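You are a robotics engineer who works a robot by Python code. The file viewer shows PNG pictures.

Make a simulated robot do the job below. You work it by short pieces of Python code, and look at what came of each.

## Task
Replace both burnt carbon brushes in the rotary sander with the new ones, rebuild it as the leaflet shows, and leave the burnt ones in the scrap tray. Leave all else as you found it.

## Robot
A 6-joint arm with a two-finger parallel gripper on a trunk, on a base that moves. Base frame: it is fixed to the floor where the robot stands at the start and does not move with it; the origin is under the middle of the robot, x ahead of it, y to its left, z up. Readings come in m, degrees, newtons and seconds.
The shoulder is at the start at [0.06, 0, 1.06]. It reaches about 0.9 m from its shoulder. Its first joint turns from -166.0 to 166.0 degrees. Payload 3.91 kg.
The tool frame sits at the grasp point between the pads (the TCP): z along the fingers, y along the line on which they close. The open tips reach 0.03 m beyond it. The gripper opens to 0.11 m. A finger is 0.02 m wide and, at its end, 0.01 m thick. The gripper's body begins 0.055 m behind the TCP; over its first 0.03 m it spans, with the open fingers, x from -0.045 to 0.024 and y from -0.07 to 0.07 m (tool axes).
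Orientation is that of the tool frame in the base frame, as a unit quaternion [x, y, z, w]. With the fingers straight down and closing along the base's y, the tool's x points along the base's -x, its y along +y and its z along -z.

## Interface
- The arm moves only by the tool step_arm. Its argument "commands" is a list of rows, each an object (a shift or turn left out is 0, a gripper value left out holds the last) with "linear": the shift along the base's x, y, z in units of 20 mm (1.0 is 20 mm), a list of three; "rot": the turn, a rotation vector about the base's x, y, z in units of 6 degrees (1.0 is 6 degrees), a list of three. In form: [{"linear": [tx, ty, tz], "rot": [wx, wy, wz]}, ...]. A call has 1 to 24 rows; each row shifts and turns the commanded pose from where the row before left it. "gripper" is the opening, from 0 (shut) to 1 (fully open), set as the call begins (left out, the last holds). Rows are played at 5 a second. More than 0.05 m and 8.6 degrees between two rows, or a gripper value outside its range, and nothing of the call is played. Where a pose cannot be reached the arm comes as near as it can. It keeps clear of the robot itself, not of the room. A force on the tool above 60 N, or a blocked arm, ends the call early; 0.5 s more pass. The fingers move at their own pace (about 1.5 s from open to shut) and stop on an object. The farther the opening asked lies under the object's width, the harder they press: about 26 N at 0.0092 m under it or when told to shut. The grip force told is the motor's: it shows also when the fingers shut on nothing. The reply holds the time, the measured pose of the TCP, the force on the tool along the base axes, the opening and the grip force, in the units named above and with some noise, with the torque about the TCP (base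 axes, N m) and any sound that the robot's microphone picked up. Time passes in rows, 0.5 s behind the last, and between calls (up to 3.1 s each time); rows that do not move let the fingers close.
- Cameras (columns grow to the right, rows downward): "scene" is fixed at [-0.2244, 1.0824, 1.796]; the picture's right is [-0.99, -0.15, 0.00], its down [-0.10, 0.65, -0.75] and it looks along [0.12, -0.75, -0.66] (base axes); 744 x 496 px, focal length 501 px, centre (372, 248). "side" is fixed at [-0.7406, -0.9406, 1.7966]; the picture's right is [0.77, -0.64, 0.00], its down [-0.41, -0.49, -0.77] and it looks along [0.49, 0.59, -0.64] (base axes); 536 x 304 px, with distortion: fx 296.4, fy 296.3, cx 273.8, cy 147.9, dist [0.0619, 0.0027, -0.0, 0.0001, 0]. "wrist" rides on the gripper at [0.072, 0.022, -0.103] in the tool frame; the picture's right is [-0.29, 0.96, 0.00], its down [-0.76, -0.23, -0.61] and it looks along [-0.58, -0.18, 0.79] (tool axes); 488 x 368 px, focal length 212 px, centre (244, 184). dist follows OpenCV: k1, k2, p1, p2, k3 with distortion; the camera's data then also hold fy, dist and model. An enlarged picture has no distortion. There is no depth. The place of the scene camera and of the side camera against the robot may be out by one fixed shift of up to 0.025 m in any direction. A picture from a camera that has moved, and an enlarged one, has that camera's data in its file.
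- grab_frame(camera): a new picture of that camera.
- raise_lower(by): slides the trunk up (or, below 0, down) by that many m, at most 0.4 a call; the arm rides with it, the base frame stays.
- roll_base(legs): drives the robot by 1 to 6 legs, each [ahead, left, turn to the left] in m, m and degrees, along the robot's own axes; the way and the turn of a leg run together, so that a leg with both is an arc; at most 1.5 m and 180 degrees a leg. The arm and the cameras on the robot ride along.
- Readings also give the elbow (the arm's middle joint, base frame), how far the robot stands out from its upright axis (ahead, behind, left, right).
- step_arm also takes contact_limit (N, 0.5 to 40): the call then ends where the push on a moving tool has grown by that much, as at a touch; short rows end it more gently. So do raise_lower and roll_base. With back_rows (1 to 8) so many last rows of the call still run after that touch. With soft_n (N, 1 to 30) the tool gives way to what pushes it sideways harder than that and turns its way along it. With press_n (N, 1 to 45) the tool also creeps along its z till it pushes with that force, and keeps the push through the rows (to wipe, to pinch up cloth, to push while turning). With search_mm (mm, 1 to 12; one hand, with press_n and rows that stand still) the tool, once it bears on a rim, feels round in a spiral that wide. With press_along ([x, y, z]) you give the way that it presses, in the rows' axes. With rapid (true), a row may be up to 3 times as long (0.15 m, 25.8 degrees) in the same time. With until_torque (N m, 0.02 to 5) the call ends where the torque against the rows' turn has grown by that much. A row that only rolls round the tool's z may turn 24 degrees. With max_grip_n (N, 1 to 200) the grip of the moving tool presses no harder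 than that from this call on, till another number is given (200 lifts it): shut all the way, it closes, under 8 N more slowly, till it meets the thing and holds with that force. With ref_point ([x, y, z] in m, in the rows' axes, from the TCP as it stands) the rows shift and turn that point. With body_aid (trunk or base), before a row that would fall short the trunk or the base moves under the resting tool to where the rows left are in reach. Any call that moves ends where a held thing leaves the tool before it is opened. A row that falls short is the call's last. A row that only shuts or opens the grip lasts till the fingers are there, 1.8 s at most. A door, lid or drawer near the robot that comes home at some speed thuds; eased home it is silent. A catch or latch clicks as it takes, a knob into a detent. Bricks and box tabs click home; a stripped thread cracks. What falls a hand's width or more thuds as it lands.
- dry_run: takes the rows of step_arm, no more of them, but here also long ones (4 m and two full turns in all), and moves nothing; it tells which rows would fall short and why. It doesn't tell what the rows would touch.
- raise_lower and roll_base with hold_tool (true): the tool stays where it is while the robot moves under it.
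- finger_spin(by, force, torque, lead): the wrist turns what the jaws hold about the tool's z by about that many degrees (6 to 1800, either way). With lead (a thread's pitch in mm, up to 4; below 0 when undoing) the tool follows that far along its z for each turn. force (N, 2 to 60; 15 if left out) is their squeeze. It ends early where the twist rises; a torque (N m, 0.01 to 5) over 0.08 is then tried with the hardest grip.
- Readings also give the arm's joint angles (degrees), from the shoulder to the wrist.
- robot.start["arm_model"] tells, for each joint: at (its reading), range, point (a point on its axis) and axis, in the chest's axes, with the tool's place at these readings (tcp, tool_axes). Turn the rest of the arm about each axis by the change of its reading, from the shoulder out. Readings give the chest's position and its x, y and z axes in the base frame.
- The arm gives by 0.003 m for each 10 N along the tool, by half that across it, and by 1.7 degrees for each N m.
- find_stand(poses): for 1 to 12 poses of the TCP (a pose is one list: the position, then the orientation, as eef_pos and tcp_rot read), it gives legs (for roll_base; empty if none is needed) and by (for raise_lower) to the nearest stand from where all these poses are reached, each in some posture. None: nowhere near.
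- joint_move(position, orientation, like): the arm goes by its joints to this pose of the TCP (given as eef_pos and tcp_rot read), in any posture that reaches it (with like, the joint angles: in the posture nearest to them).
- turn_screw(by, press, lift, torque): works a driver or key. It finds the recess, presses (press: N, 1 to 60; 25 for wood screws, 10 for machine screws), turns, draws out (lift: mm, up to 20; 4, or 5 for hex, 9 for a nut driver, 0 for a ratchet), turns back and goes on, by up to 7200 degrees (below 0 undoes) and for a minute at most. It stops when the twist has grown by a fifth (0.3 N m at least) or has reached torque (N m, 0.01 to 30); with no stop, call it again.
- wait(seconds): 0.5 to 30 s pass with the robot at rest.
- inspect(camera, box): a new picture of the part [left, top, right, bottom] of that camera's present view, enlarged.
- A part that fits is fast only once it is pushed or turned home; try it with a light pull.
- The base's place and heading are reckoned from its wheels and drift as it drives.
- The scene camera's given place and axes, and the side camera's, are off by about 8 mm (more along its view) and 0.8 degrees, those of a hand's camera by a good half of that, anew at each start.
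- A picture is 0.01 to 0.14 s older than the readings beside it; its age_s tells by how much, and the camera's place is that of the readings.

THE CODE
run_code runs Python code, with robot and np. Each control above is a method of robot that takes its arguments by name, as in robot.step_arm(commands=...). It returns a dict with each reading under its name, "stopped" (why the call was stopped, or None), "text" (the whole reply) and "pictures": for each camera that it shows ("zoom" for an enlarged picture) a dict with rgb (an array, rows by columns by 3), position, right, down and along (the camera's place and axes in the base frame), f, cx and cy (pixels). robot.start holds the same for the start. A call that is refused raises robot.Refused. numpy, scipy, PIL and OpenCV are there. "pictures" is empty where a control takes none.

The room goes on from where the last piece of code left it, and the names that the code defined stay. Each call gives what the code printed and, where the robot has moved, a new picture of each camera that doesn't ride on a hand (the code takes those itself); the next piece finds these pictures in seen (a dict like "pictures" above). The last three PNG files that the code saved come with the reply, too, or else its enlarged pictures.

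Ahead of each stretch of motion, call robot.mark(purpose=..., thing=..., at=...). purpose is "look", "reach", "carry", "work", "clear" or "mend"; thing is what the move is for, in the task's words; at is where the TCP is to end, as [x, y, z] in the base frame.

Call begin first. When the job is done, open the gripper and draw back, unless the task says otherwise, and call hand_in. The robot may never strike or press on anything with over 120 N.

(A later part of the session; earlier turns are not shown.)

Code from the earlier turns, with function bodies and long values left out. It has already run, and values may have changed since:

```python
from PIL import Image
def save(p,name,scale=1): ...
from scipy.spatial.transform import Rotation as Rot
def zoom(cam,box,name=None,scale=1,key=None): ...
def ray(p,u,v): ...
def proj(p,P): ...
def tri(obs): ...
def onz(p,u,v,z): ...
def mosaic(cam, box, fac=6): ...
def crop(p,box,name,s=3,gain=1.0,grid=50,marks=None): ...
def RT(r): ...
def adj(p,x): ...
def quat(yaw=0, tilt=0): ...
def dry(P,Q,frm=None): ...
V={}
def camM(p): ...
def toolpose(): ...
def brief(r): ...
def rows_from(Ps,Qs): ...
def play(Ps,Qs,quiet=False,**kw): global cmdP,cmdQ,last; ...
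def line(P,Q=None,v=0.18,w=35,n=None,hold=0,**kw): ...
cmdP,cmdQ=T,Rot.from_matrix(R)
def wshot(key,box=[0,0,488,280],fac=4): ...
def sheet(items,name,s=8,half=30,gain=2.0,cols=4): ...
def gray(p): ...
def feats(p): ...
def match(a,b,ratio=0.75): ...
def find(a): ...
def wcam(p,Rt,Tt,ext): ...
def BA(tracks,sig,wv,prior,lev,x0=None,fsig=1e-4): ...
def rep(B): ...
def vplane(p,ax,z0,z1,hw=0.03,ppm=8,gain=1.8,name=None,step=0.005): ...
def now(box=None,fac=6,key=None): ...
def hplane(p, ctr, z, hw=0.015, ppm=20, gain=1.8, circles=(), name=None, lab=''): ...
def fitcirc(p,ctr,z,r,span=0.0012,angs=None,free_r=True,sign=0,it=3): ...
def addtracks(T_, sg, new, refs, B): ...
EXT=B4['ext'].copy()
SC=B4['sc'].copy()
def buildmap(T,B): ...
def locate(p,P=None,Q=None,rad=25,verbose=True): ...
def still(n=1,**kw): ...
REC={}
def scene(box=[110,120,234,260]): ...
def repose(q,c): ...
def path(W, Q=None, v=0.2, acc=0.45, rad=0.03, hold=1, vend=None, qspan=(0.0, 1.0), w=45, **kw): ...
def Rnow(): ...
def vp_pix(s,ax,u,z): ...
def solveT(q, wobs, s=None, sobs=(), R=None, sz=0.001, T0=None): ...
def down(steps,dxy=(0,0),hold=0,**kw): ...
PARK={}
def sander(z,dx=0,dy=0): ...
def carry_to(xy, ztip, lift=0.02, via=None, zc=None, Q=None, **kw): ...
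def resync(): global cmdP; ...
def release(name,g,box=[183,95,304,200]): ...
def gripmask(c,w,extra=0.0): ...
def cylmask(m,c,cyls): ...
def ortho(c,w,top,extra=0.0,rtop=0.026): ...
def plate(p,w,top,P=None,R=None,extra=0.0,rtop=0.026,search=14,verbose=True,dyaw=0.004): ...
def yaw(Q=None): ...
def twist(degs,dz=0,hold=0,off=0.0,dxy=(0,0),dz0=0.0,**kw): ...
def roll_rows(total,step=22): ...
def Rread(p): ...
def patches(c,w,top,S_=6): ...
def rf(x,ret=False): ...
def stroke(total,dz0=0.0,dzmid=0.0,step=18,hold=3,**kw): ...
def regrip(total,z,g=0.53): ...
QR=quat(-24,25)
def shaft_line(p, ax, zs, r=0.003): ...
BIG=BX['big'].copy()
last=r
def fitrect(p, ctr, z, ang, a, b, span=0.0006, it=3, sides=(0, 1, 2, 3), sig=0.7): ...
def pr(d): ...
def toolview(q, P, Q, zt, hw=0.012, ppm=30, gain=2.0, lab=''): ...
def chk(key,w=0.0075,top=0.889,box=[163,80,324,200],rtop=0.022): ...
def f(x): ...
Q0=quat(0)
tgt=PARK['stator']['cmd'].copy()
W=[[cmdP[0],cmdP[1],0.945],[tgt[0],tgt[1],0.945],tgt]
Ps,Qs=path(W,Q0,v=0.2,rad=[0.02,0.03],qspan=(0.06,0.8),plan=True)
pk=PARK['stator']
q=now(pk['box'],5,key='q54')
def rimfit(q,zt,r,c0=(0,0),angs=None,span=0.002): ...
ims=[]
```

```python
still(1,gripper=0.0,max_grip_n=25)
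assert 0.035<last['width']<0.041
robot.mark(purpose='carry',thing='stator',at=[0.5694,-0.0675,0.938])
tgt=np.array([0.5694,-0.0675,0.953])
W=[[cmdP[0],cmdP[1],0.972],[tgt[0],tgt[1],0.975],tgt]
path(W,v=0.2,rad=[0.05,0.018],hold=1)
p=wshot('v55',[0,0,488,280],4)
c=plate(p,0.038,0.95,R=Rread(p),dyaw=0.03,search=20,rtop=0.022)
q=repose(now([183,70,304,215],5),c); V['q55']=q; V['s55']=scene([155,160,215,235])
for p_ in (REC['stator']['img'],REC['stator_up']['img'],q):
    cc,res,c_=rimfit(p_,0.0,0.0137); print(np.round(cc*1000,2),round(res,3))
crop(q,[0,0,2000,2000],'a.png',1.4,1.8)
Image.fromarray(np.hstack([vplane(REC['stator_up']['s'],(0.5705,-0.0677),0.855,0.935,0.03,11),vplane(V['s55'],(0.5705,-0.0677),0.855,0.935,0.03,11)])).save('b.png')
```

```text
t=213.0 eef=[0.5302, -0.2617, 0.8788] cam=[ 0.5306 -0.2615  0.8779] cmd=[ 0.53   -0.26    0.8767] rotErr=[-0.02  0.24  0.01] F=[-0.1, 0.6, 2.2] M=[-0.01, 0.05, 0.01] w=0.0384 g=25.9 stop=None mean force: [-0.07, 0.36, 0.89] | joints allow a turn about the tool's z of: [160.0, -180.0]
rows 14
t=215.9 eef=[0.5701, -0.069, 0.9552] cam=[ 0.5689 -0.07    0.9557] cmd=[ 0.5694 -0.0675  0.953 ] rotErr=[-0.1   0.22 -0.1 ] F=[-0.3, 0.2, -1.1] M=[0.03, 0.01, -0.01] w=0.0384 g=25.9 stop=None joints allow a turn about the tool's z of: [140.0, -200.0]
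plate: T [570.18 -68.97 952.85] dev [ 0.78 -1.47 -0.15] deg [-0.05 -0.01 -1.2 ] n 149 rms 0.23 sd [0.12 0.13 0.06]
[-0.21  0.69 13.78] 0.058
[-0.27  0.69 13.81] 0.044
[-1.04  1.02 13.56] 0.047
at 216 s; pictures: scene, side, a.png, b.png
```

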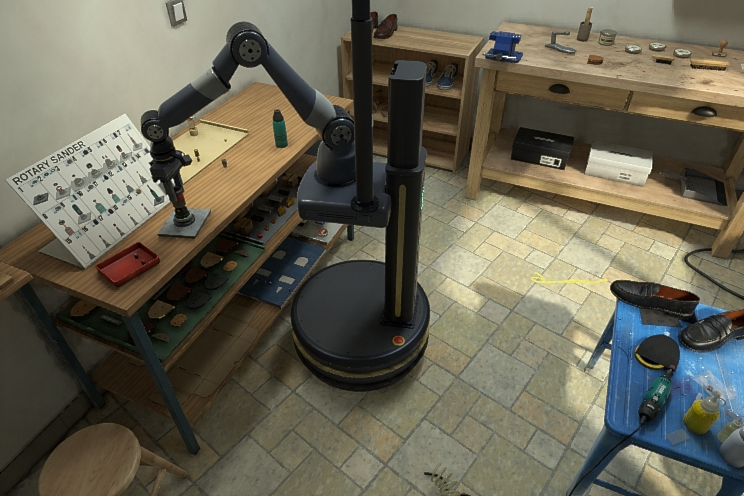

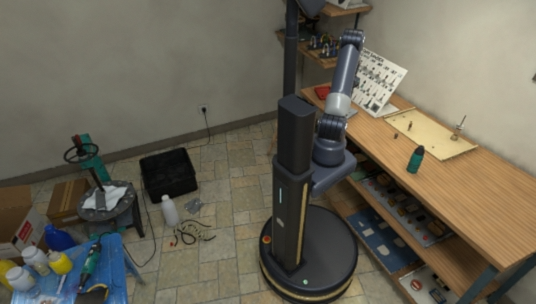

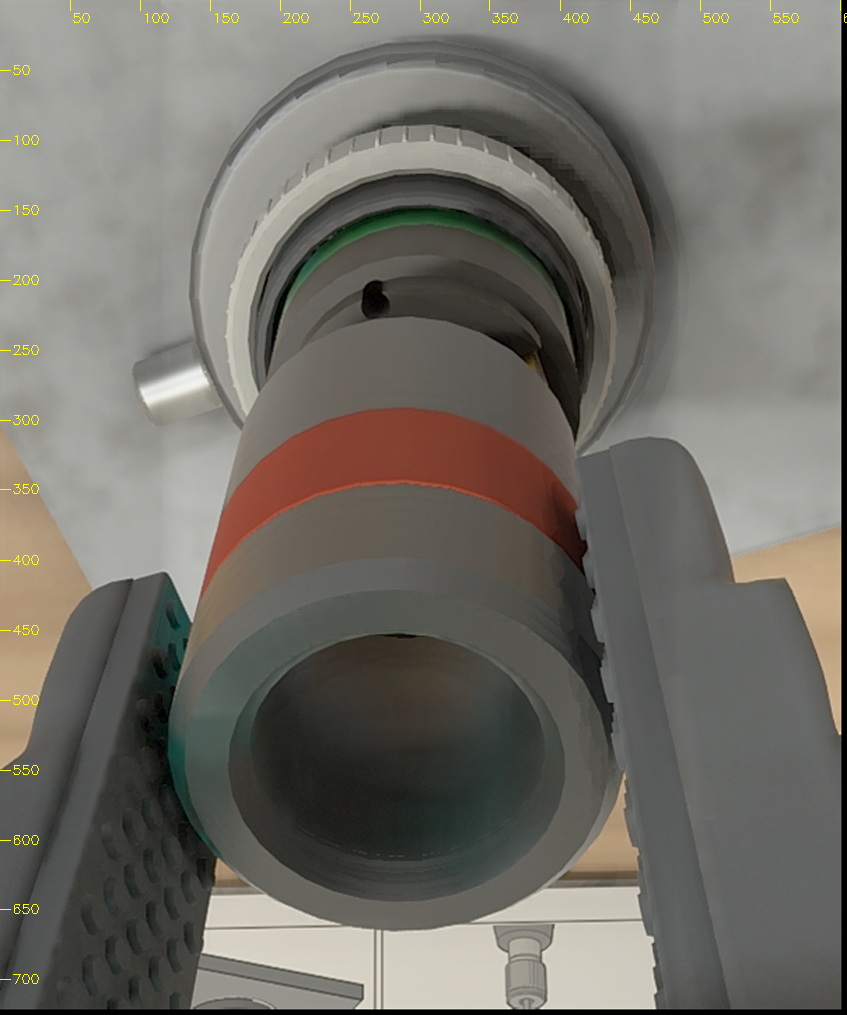

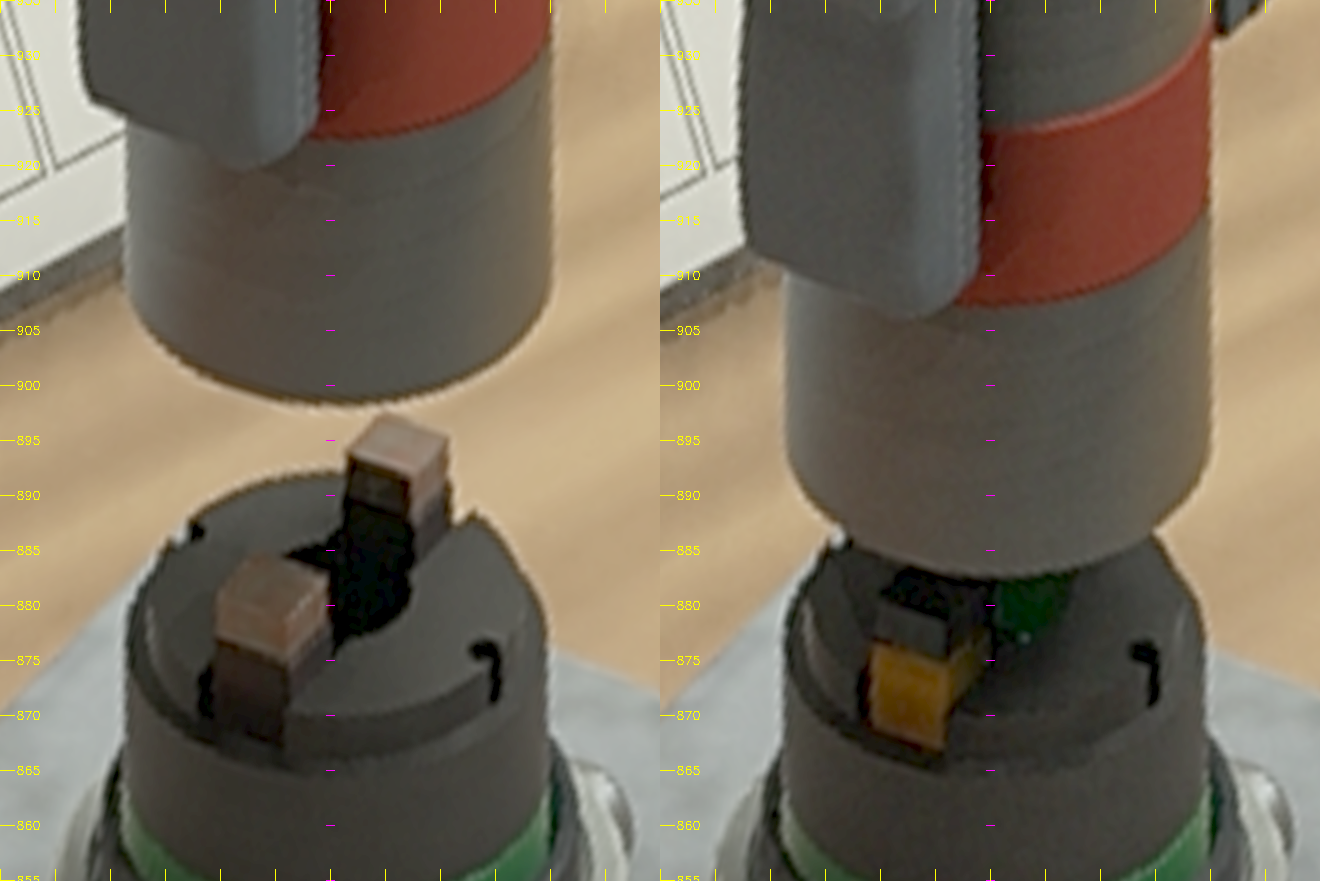

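```python
def arcs(q,zb):
    a,ra=fitcirc(q,(0.5705,-0.0675),0.8778,0.0192,angs=range(125,262,3),span=0.001,free_r=False)
    b,rb=fitcirc(q,q['Tt'][:2]+[0.0,0.0006],zb,0.0192,angs=range(125,262,3),span=0.0015,free_r=False)
    print('holder',np.round(a*1000,2),round(ra,3),'stator',np.round(b*1000,2),round(rb,3),'diff',np.round((b-a)[:2]*1000,2))
    return np.hstack([hplane(q,(0.5605,-0.0675),0.8778,0.025,12,2.0,circles=[a]),hplane(q,(0.5605,-0.0675),zb,0.025,12,2.0,circles=[b])])
im=arcs(V['q55'],V['q55']['Tt'][2]-0.0583)
u=REC['stator_up']['img']; u=wcam(u,REC['stator_up']['Rp'],REC['stator_up']['Tp'],EXT); u['Tt']=REC['stator_up']['Tp']
im2=arcs(u,u['Tt'][2]-0.0565)
Image.fromarray(np.vstack([im,im2])).save('a.png')
```

```text
holder [570.3  -66.86  19.2 ] 0.044 stator [570.92 -68.86  19.2 ] 0.043 diff [ 0.63 -2.01]
holder [570.25 -67.21  19.2 ] 0.061 stator [570.31 -68.41  19.2 ] 0.039 diff [ 0.06 -1.2 ]
at 216 s; pictures: a.png
```

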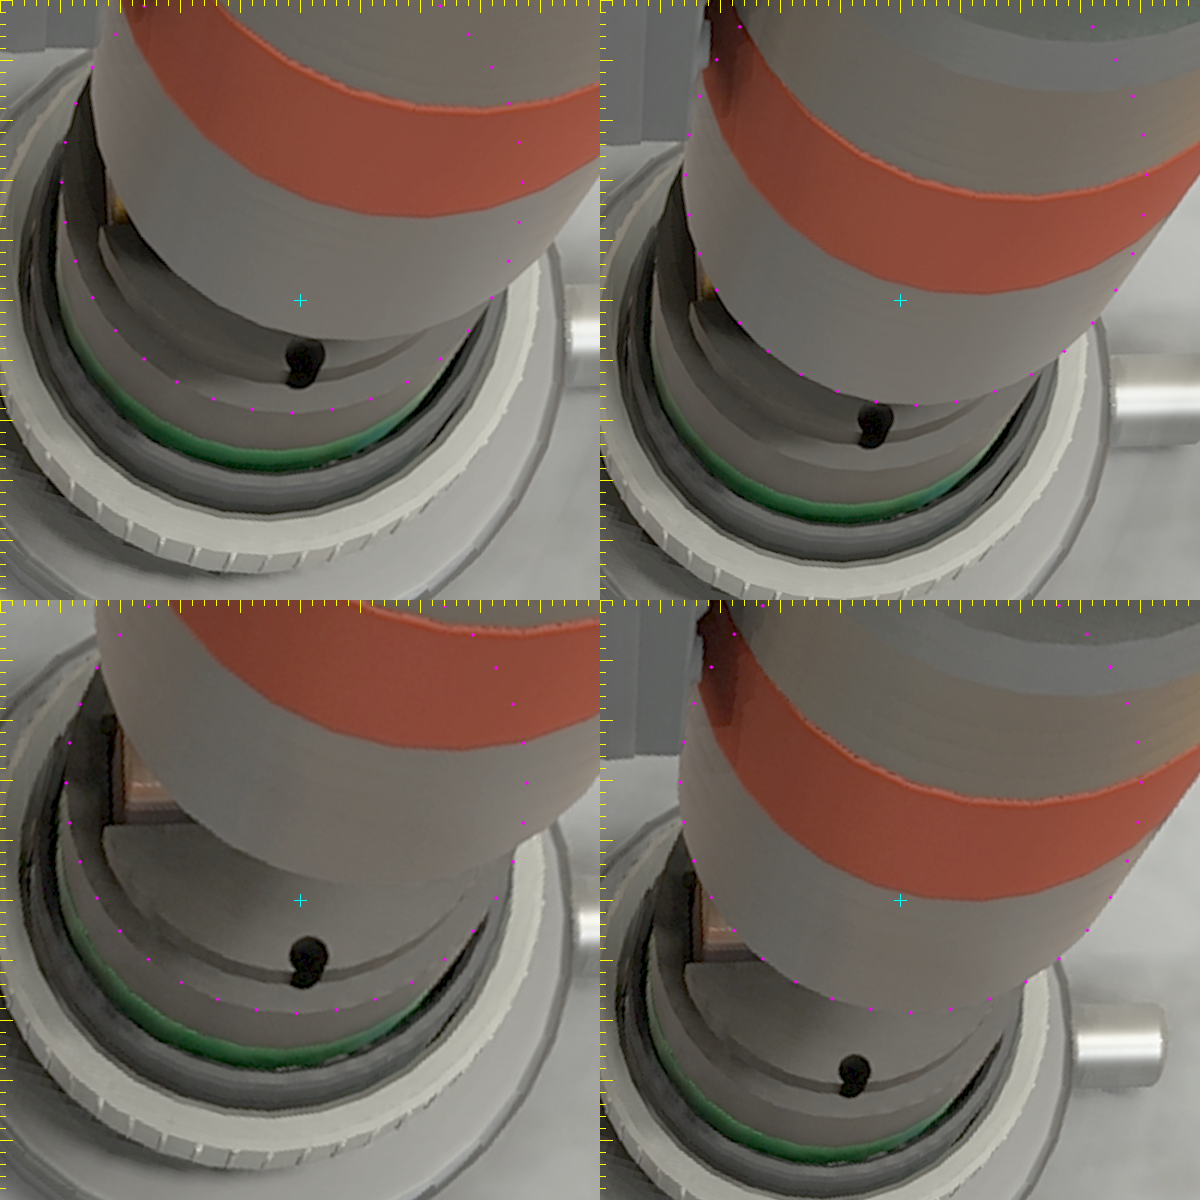

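```python
def chkS(key,w=0.038,top=0.95,box=[183,70,304,215],fac=5):
    p=wshot('v'+key,[0,0,488,280],4)
    c=plate(p,w,top,R=Rread(p),dyaw=0.03,search=20,rtop=0.022)
    q=repose(now(box,fac),c); V['q'+key]=q; V['s'+key]=scene([155,160,215,235]); return q
r=down([1.0,3.5,4,2.5],dxy=(-0.0008,0.0015),contact_limit=2.5)
if r['stopped']: resync()
q=chkS('56')
Image.fromarray(arcs(q,q['Tt'][2]-0.0583)).save('a.png')
vplane(V['s56'],(0.5705,-0.0677),0.855,0.915,0.03,13,name='b.png')
```

```text
t=217.1 eef=[0.5689, -0.0668, 0.9421] cam=[ 0.5694 -0.0678  0.9428] cmd=[ 0.5686 -0.066   0.942 ] rotErr=[-0.1   0.35 -0.05] F=[0.7, 0.3, -1.7] M=[0.02, 0.01, 0.02] w=0.0384 g=26.1 stop=None joints allow a turn about the tool's z of: [140.0, -200.0]
plate: T [568.56 -66.43 940.47] dev [-0.04 -0.43 -1.53] deg [ 0.   -0.02 -1.26] n 143 rms 0.26 sd [0.11 0.09 0.06]
holder [570.57 -67.05  19.2 ] 0.105 stator [569.21 -66.34  19.2 ] 0.052 diff [-1.36  0.7 ]
at 217 s; pictures: scene, side, a.png, b.png
```

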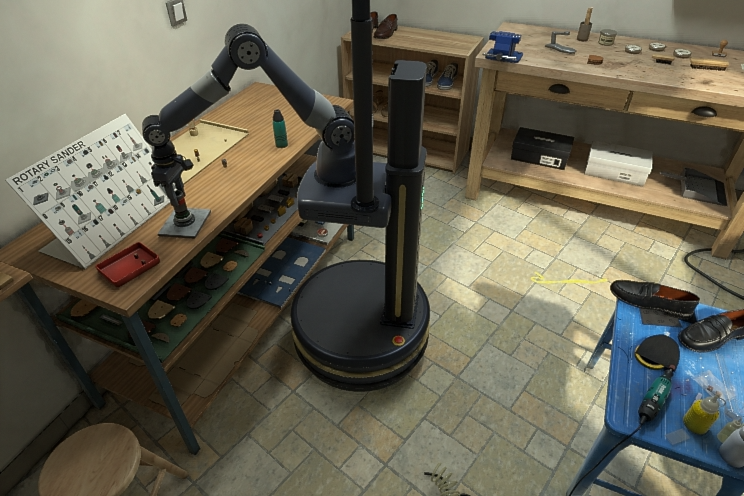

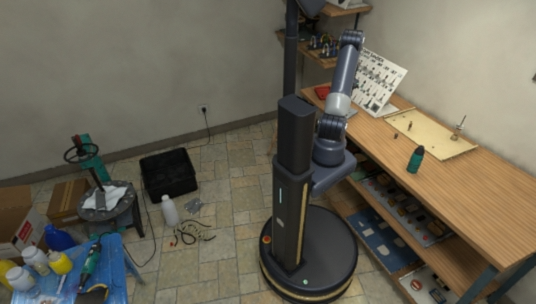

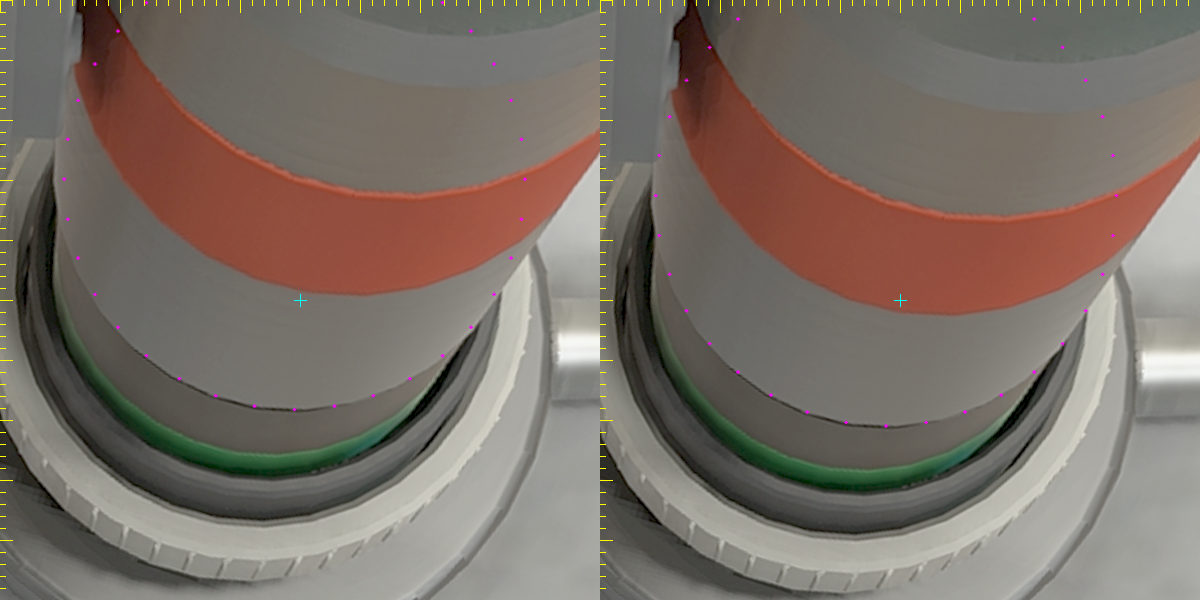

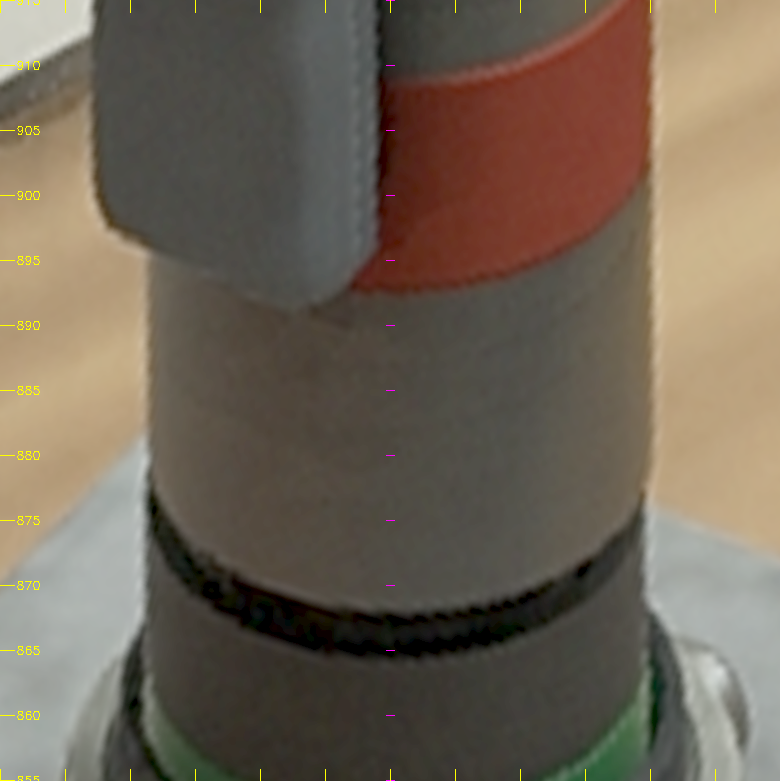

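```python
r=down([0.0,1.0,1.5,1.5,1.0,0.8],dxy=(0.0008,-0.0006),contact_limit=4)
if r['stopped']: resync()
q=chkS('57')
Image.fromarray(arcs(q,q['Tt'][2]-0.0583)).save('a.png')
Image.fromarray(np.hstack([vplane(adj(V['s28'],SC) if 'cmd' in V['s28'] else V['s28'],(0.5705,-0.0677),0.855,0.915,0.03,12),vplane(V['s57'],(0.5705,-0.0677),0.855,0.915,0.03,12)])).save('b.png')
```

```text
t=218.6 eef=[0.5695, -0.0672, 0.9383] cam=[ 0.5692 -0.0681  0.9371] cmd=[ 0.5694 -0.0666  0.9362] rotErr=[-0.04  0.26 -0.02] F=[-0.3, 1.0, 1.3] M=[-0.01, -0.01, 0.02] w=0.0384 g=25.9 stop=None joints allow a turn about the tool's z of: [140.0, -200.0]
plate: T [569.95 -67.26 935.82] dev [ 0.55 -0.66 -0.38] deg [-0.   -0.   -1.26] n 142 rms 0.33 sd [0.1  0.09 0.06]
holder [570.55 -67.06  19.2 ] 0.045 stator [570.63 -67.12  19.2 ] 0.051 diff [ 0.08 -0.06]
at 219 s; pictures: scene, side, a.png, b.png
```

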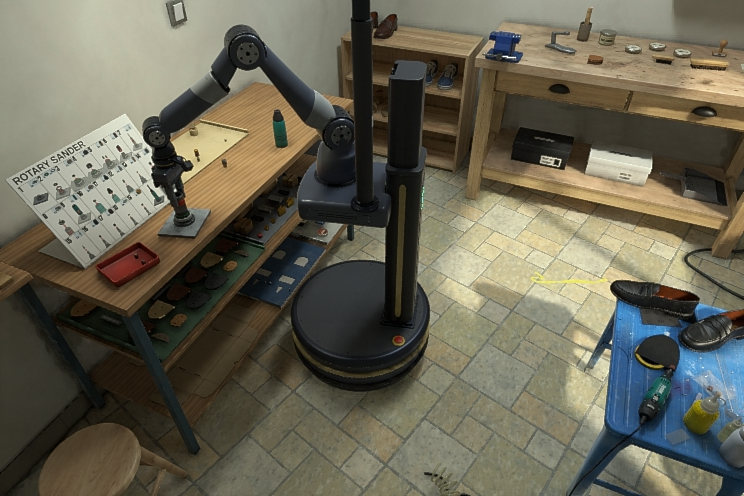

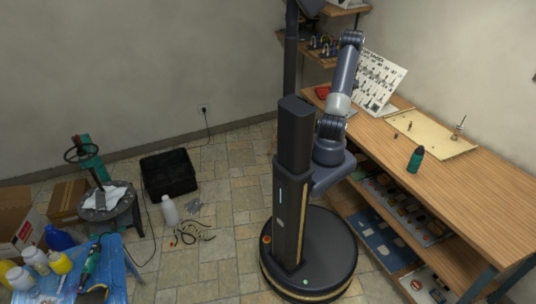

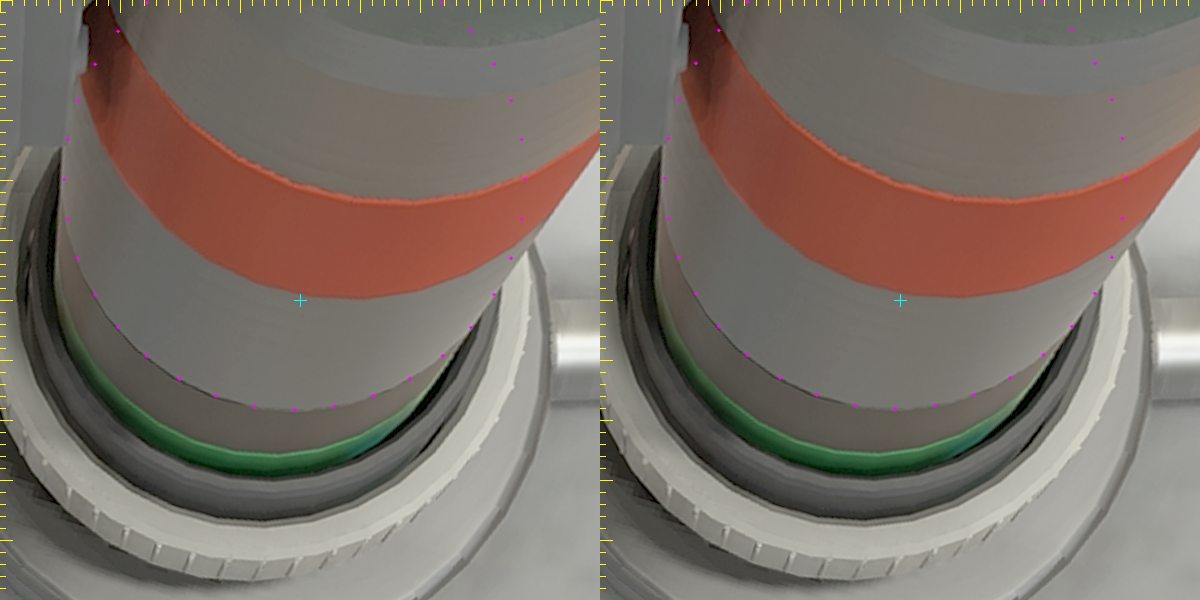

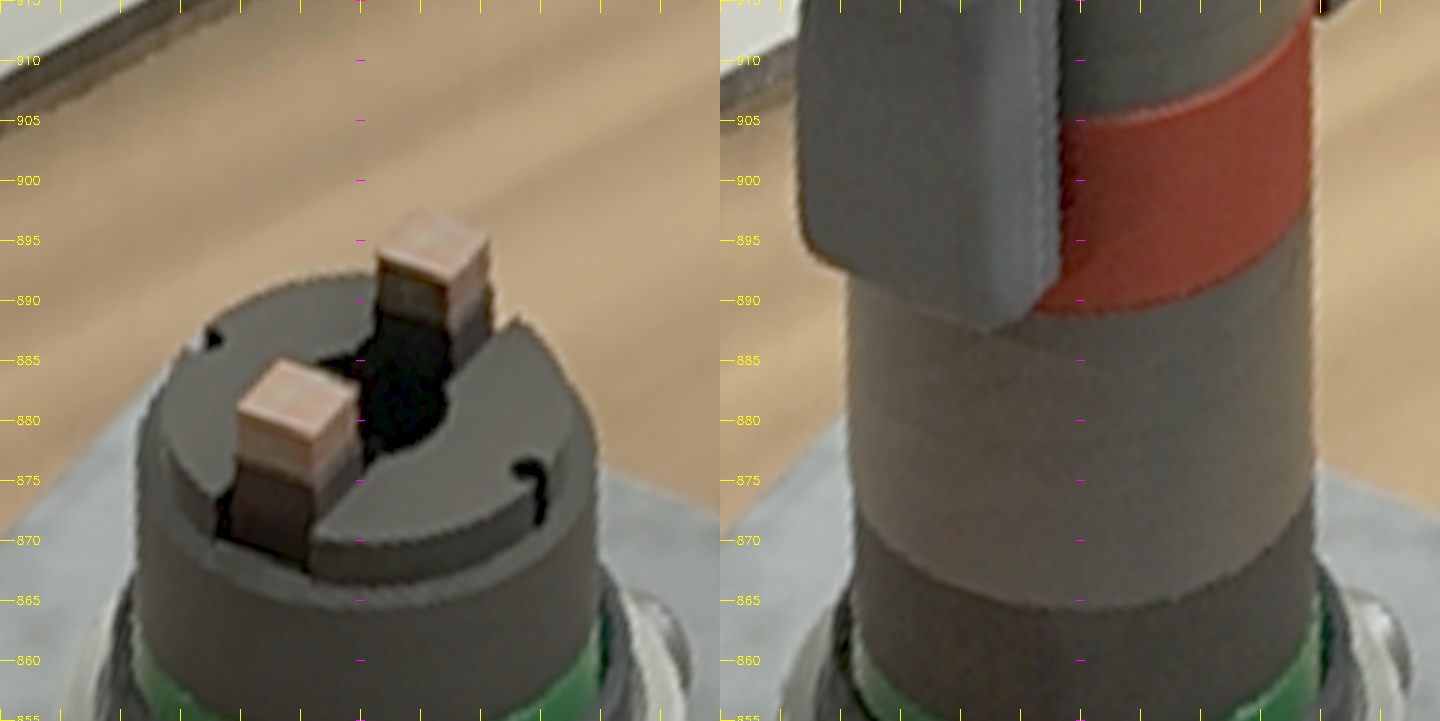

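```python
release('stator seated',0.48,[163,80,324,235])
pk=PARK['rotor']
Image.fromarray(np.hstack([crop(pk['held'],[0,0,2000,2000],None,1.0,1.8),crop(pk['img'],[0,0,2000,2000],None,1.0,1.8)])).save('a.png')
crop(REC['rotor_up']['img'],[0,0,3000,3000],'b.png',1.0,1.8)
s=scene([175,90,215,145]); V['s58']=s
vplane(s,BIG[:2],0.82,0.985,0.03,6,name='c.png')
for k in ('rotor','rotor_up'): print({a:(np.round(b,4) if isinstance(b,np.ndarray) else '') for a,b in REC[k].items()}, REC[k]['img']['f'],REC[k]['img']['cx'],REC[k]['img']['cy'],REC[k]['img']['rgb'].shape)
```

```text
t=219.2 eef=[0.5679, -0.0673, 0.9373] cam=[ 0.5695 -0.0688  0.9376] cmd=[ 0.5694 -0.0666  0.9362] rotErr=[-0.05  0.14 -0.12] F=[0.6, -0.3, -0.2] M=[0.02, -0.01, 0.01] w=0.0534 g=0.0 stop=None mean force: [0.18, 0.19, 0.85] | joints allow a turn about the tool's z of: [140.0, -200.0]
{'cmd': array([ 0.5632, -0.0653,  1.0128]), 'Q': '', 'T': array([ 0.564 , -0.0644,  1.0119]), 'R': array([[-0.8284,  0.407 ,  0.3849],
       [ 0.3669,  0.9134, -0.1761],
       [-0.4232, -0.0047, -0.906 ]]), 'Tp': array([ 0.5654, -0.0643,  1.0117]), 'img': ''} 848.8 296.0 656.0 (780, 484, 3)
{'cmd': array([ 0.5632, -0.0653,  1.1098]), 'Q': '', 'T': array([ 0.5638, -0.0646,  1.1111]), 'R': array([[-0.8297,  0.4073,  0.3818],
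       [ 0.3671,  0.9133, -0.1764],
       [-0.4205, -0.0062, -0.9073]]), 'img': '', 's': ''} 1061.0 370.0 920.0 (1075, 605, 3)
at 219 s; pictures: scene, side, a.png, b.png, c.png
```

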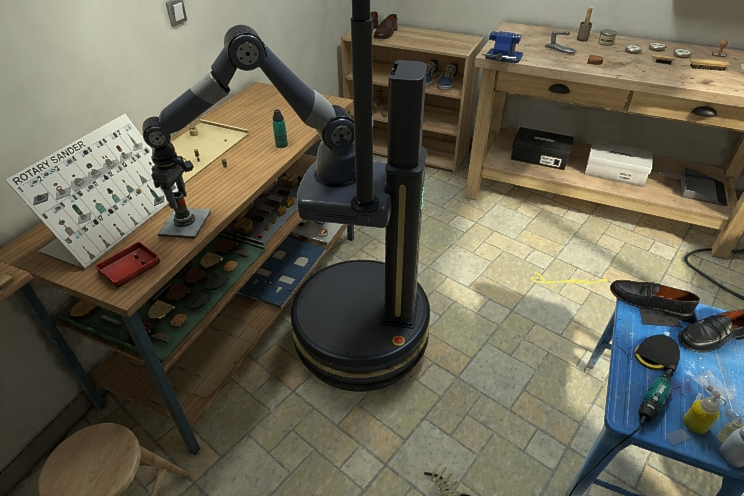

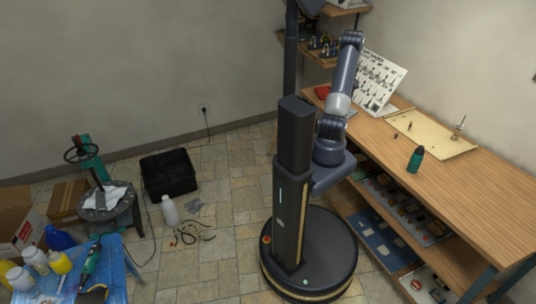

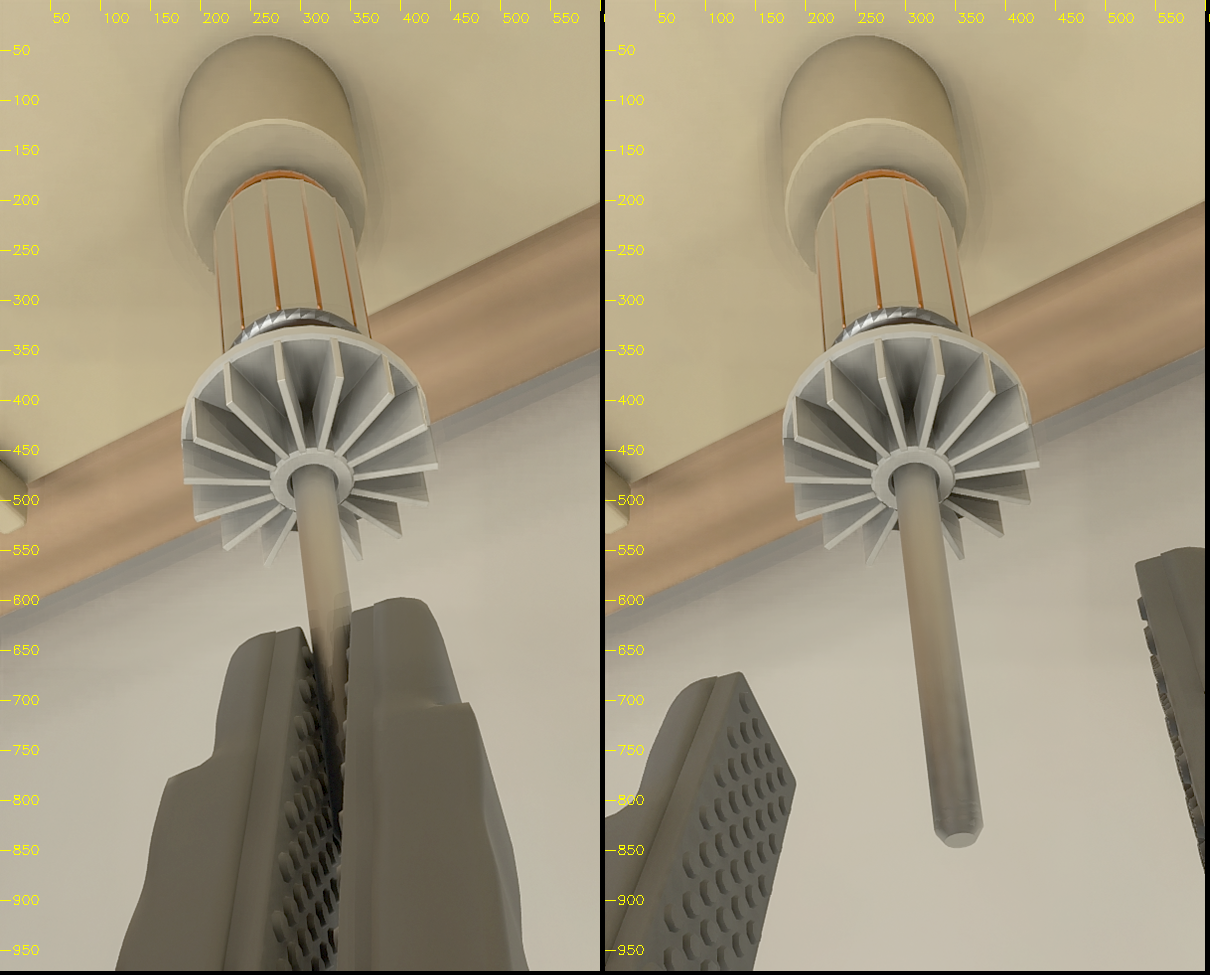

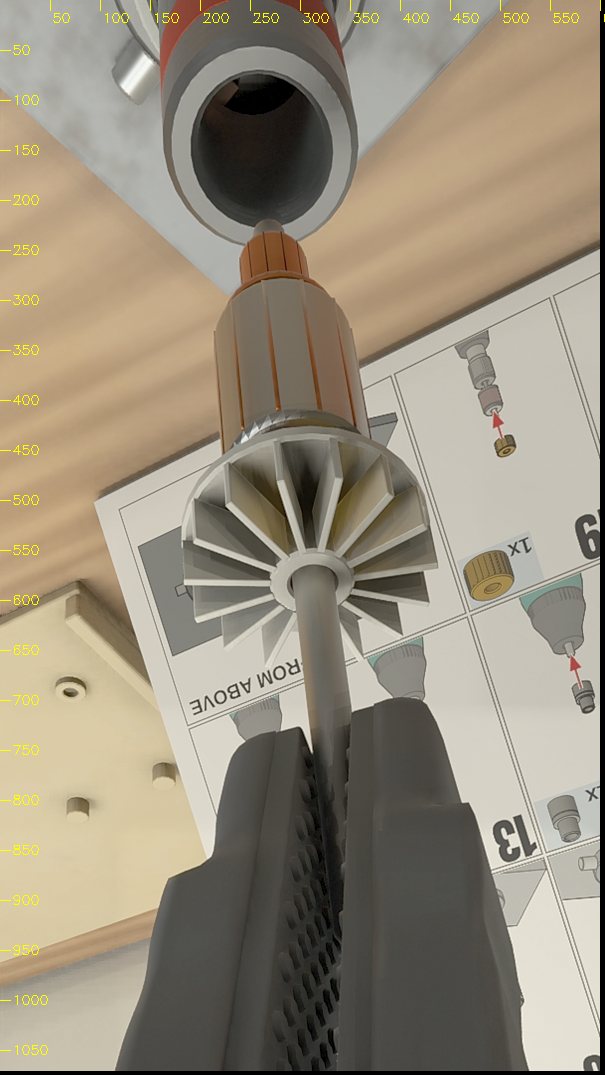

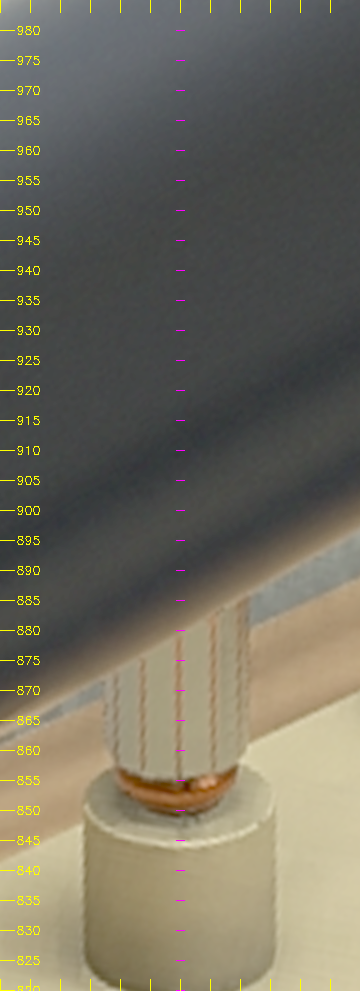

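```python
tgt=PARK['rotor']['cmd'].copy(); zt=QR.apply([0,0,1])
robot.mark(purpose='reach',thing='rotor',at=[float(v) for v in tgt])
W=[[cmdP[0],cmdP[1],0.995],[0.615,-0.28,1.015],tgt-0.05*zt,tgt]
Ps,Qs=path(W,QR,v=0.235,acc=0.5,rad=[0.028,0.12,0.03],qspan=(0.1,0.85),plan=True); print(len(Ps))
print(np.round(np.array(Ps),3))
assert len(Ps)<=24
print(robot.dry_run(commands=rows_from(Ps,Qs))['text'])
play(Ps,Qs)
pk=PARK['rotor']; q=now(pk['box'],5,key='q59')
Image.fromarray(np.hstack([crop(pk['img'],[0,0,2000,2000],None,1.0,1.8),crop(q,[0,0,2000,2000],None,1.0,1.8)])).save('a.png')
```

```text
21
[[ 0.569 -0.067  0.946]
 [ 0.569 -0.067  0.968]
 [ 0.571 -0.073  0.983]
 [ 0.575 -0.092  0.995]
 [ 0.583 -0.129  1.001]
 [ 0.592 -0.173  1.005]
 [ 0.603 -0.217  1.009]
 [ 0.615 -0.26   1.012]
 [ 0.629 -0.303  1.014]
 [ 0.645 -0.346  1.016]
 [ 0.663 -0.387  1.017]
 [ 0.681 -0.428  1.017]
 [ 0.7   -0.47   1.018]
 [ 0.718 -0.51   1.019]
 [ 0.733 -0.545  1.019]
 [ 0.746 -0.574  1.02 ]
 [ 0.756 -0.595  1.017]
 [ 0.766 -0.608  1.006]
 [ 0.774 -0.613  0.99 ]
 [ 0.779 -0.615  0.979]
 [ 0.78  -0.616  0.975]]
every row is in reach
t=224.4 eef=[0.7787, -0.6187, 0.9781] cam=[ 0.7798 -0.6179  0.9779] cmd=[ 0.7803 -0.6158  0.9747] rotErr=[-0.08  0.33  0.07] F=[0.0, -0.5, 0.4] M=[0.0, 0.01, -0.02] w=0.0534 g=0.1 stop=None joints allow a turn about the tool's z of: [170.0, -170.0]
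at 224 s; pictures: scene, side, a.png
```

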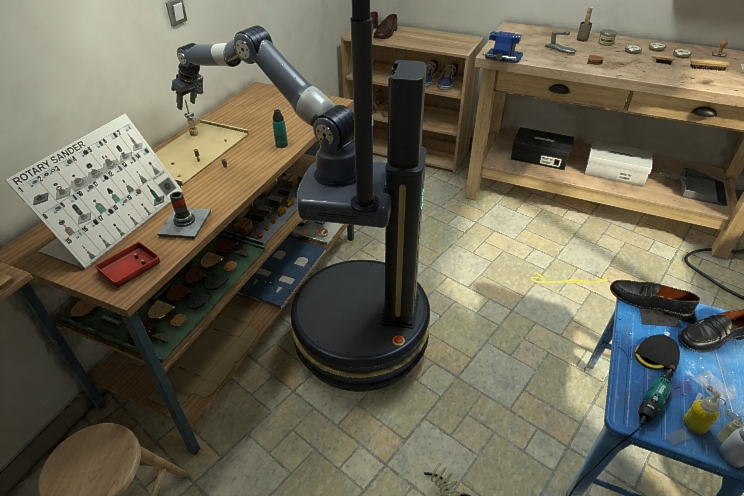

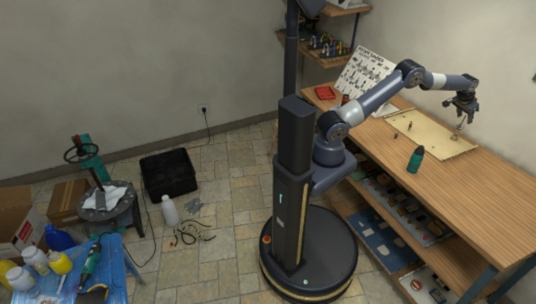

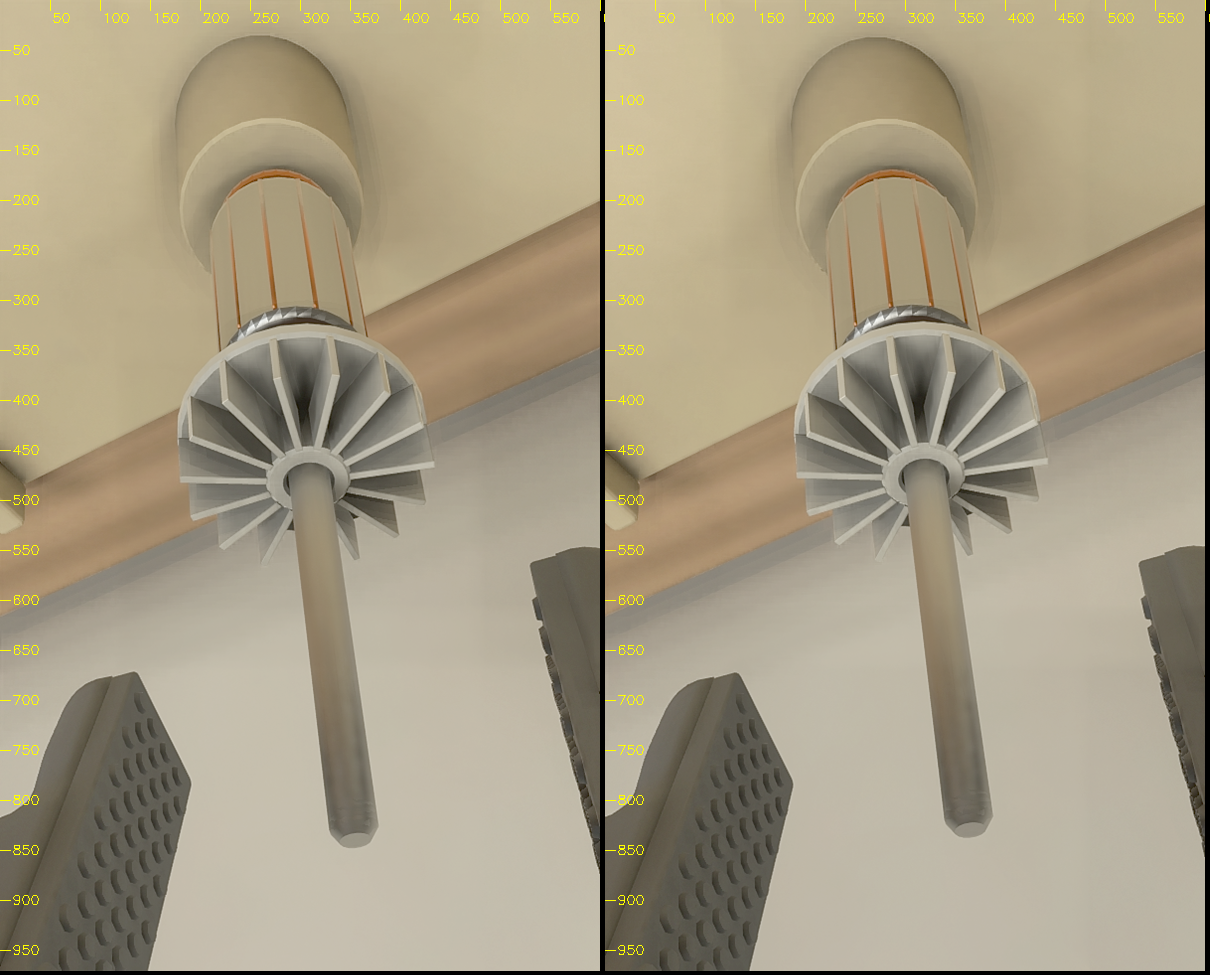

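```python
ty=QR.apply([0,1,0])
line(cmdP+0.0009*ty+[0,0,-0.0015],n=1,hold=5,gripper=0.0,max_grip_n=200)
print(last['width'],last['grasp_force'])
q=now(pk['box'],5,key='q60')
assert 0.003<last['width']<0.007
robot.mark(purpose='carry',thing='rotor',at=[0.5632,-0.0653,1.0128])
r=down([-2,-6,-10,-11,-9,-4],hold=0)
q2=now(pk['box'],5,key='q61')
Image.fromarray(np.hstack([crop(pk['held'],[100,0,520,2000],None,1.0,1.8),crop(q,[100,0,520,2000],None,1.0,1.8),crop(q2,[100,0,520,2000],None,1.0,1.8),crop(REC['rotor_up']['img'],[100,100,520,1075],None,1.0,1.8)])).save('a.png')
s=scene([170,80,215,145]); V['s61']=s
vplane(s,BIG[:2],0.82,1.0,0.03,6,name='c.png')
```

```text
t=225.7 eef=[0.7806, -0.6156, 0.9757] cam=[ 0.7811 -0.6184  0.9761] cmd=[ 0.7807 -0.6149  0.9732] rotErr=[-0.08  0.08 -0.05] F=[-0.6, -0.2, 0.3] M=[-0.03, 0.0, 0.0] w=0.0055 g=26.1 stop=None mean force: [-0.09, 0.14, 0.04] | joints allow a turn about the tool's z of: [170.0, -170.0]
0.0055 26.1
t=227.2 eef=[0.7829, -0.6171, 1.0178] cam=[ 0.782  -0.6163  1.0177] cmd=[ 0.7807 -0.6149  1.0152] rotErr=[-0.07  0.07  0.12] F=[0.5, 0.0, -1.5] M=[0.02, -0.03, 0.03] w=0.0051 g=25.6 stop=None joints allow a turn about the tool's z of: [170.0, -170.0]
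at 227 s; pictures: scene, side, a.png, c.png
```

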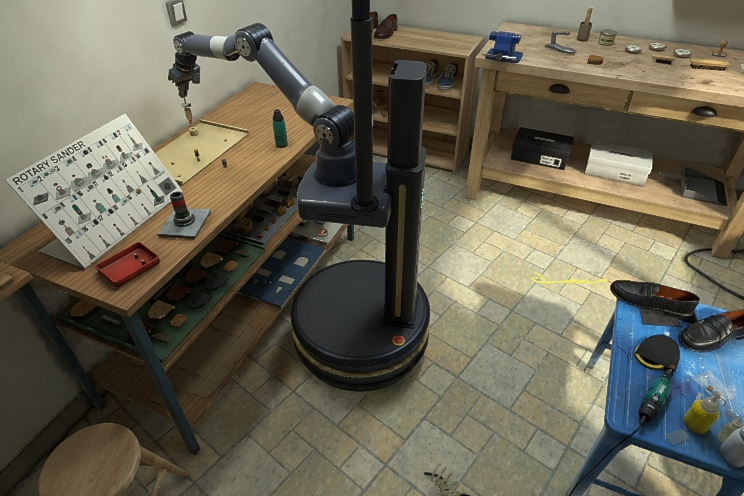

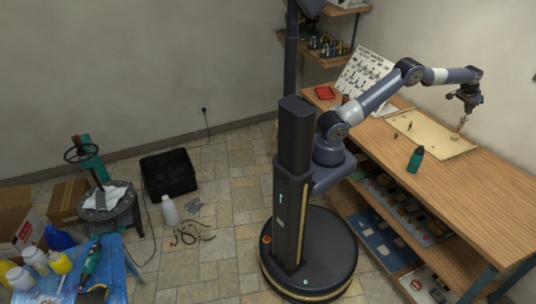

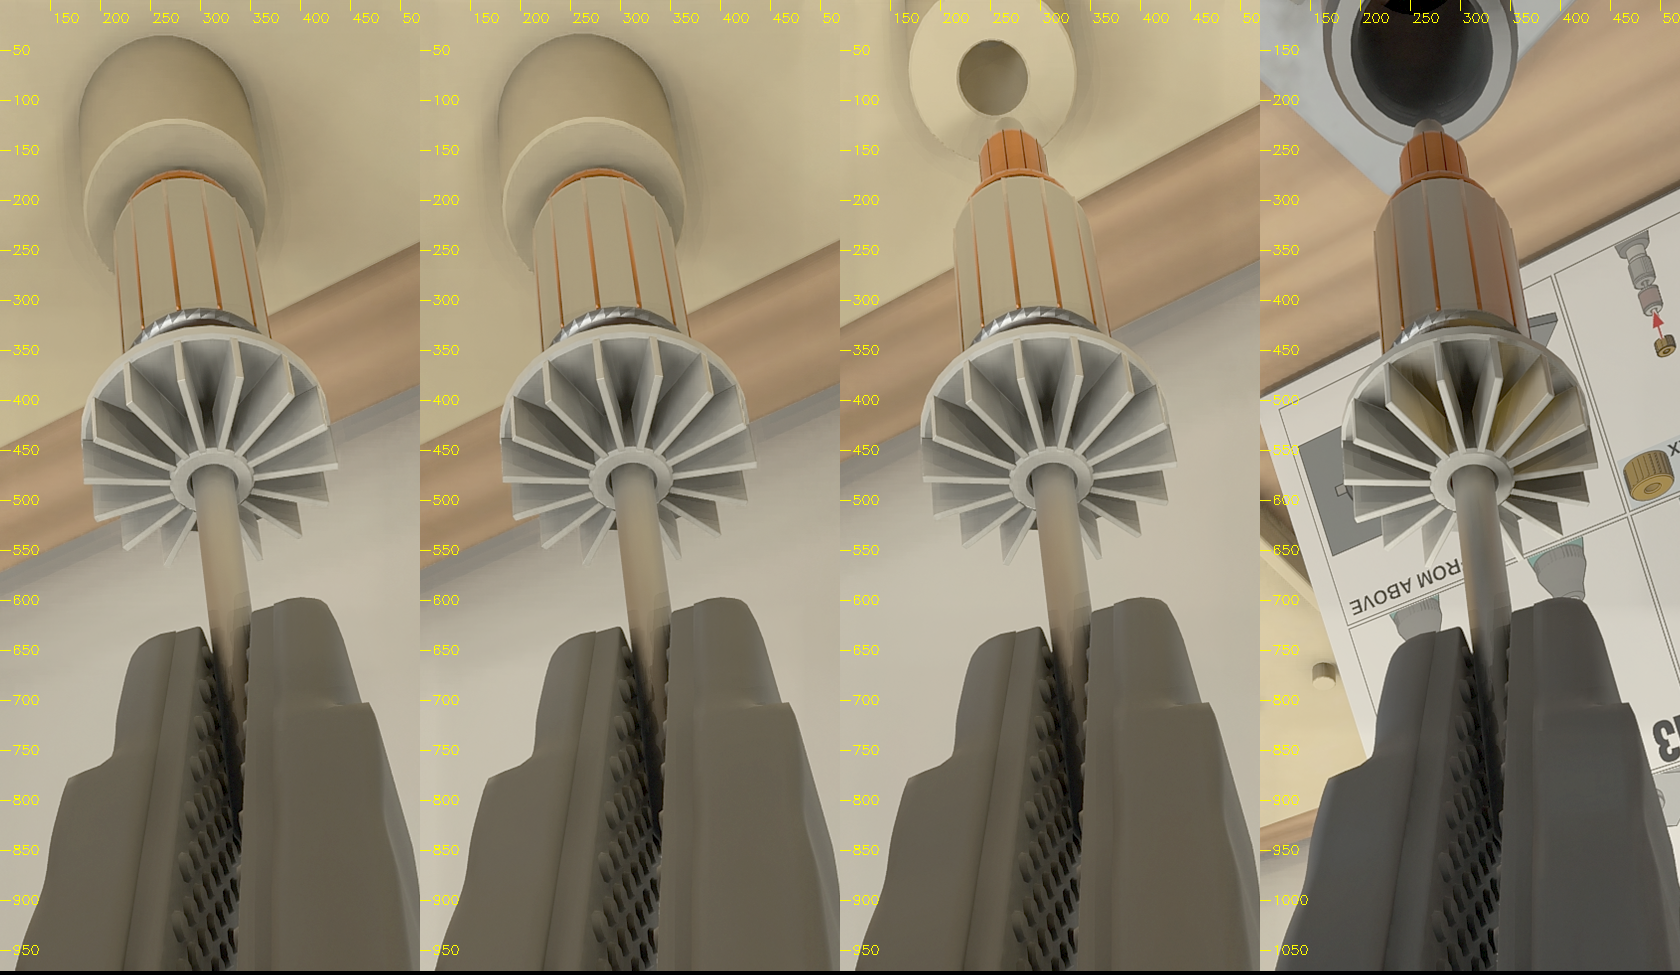

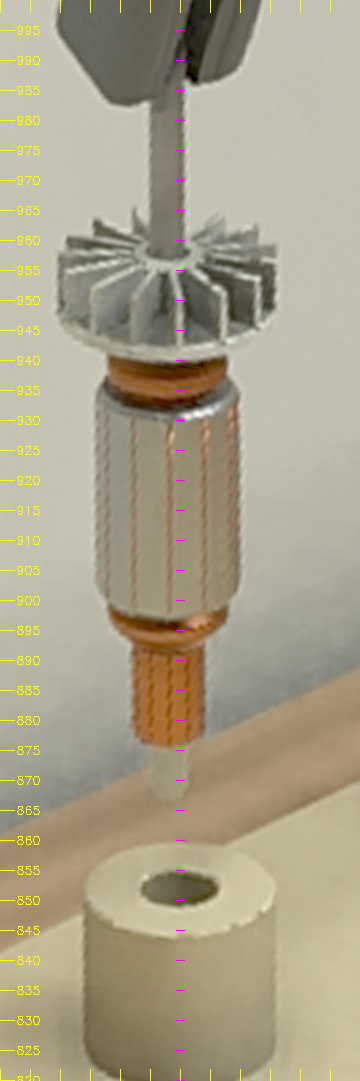

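```python
tgt=np.array([0.5632,-0.0653,1.090])
W=[[0.765,-0.60,1.07],[0.61,-0.29,1.115],[tgt[0],tgt[1],1.115],tgt]
Ps,Qs=path(W,v=0.21,acc=0.4,rad=[0.04,0.12,0.022],plan=True); print(len(Ps))
assert len(Ps)<=23
play(Ps+[Ps[-1]],Qs+[Qs[-1]])
def chkR(key):
    p=wshot('v'+key,[0,0,488,280],4)
    c=plate(p,0.006,0.95,R=Rread(p),dyaw=0.03,search=20,rtop=0.022)
    q=repose(now([170,0,291,150],6),c); V['q'+key]=q; V['s'+key]=scene([150,130,210,235]); return q
q=chkR('62')
print(REC['rotor']['Tp'],np.round((Rot.from_matrix(q['Rt'])*QR.inv()).as_rotvec(degrees=True),2))
crop(q,[0,0,2000,2000],'a.png',1.3,1.8)
Image.fromarray(np.hstack([vplane(REC['rotor_up']['s'],(0.5705,-0.0677),0.90,1.05,0.03,7),vplane(V['s62'],(0.5705,-0.0677),0.90,1.05,0.03,7)])).save('b.png')
```

```text
21
t=232.7 eef=[0.5645, -0.0649, 1.0912] cam=[ 0.5649 -0.0674  1.0903] cmd=[ 0.5632 -0.0653  1.09  ] rotErr=[-0.18  0.06  0.11] F=[0.2, 0.1, -2.3] M=[0.01, -0.04, 0.0] w=0.0051 g=26.0 stop=None joints allow a turn about the tool's z of: [100.0, -240.0]
plate: T [ 565.21  -65.27 1088.86] dev [ 2.01  0.03 -1.14] deg [ 0.   -0.   -1.42] n 13 rms 0.07 sd [0.58 0.71 1.69]
[ 0.5654 -0.0643  1.0117] [-0.05  0.09 -1.22]
at 233 s; pictures: scene, side, a.png, b.png
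```

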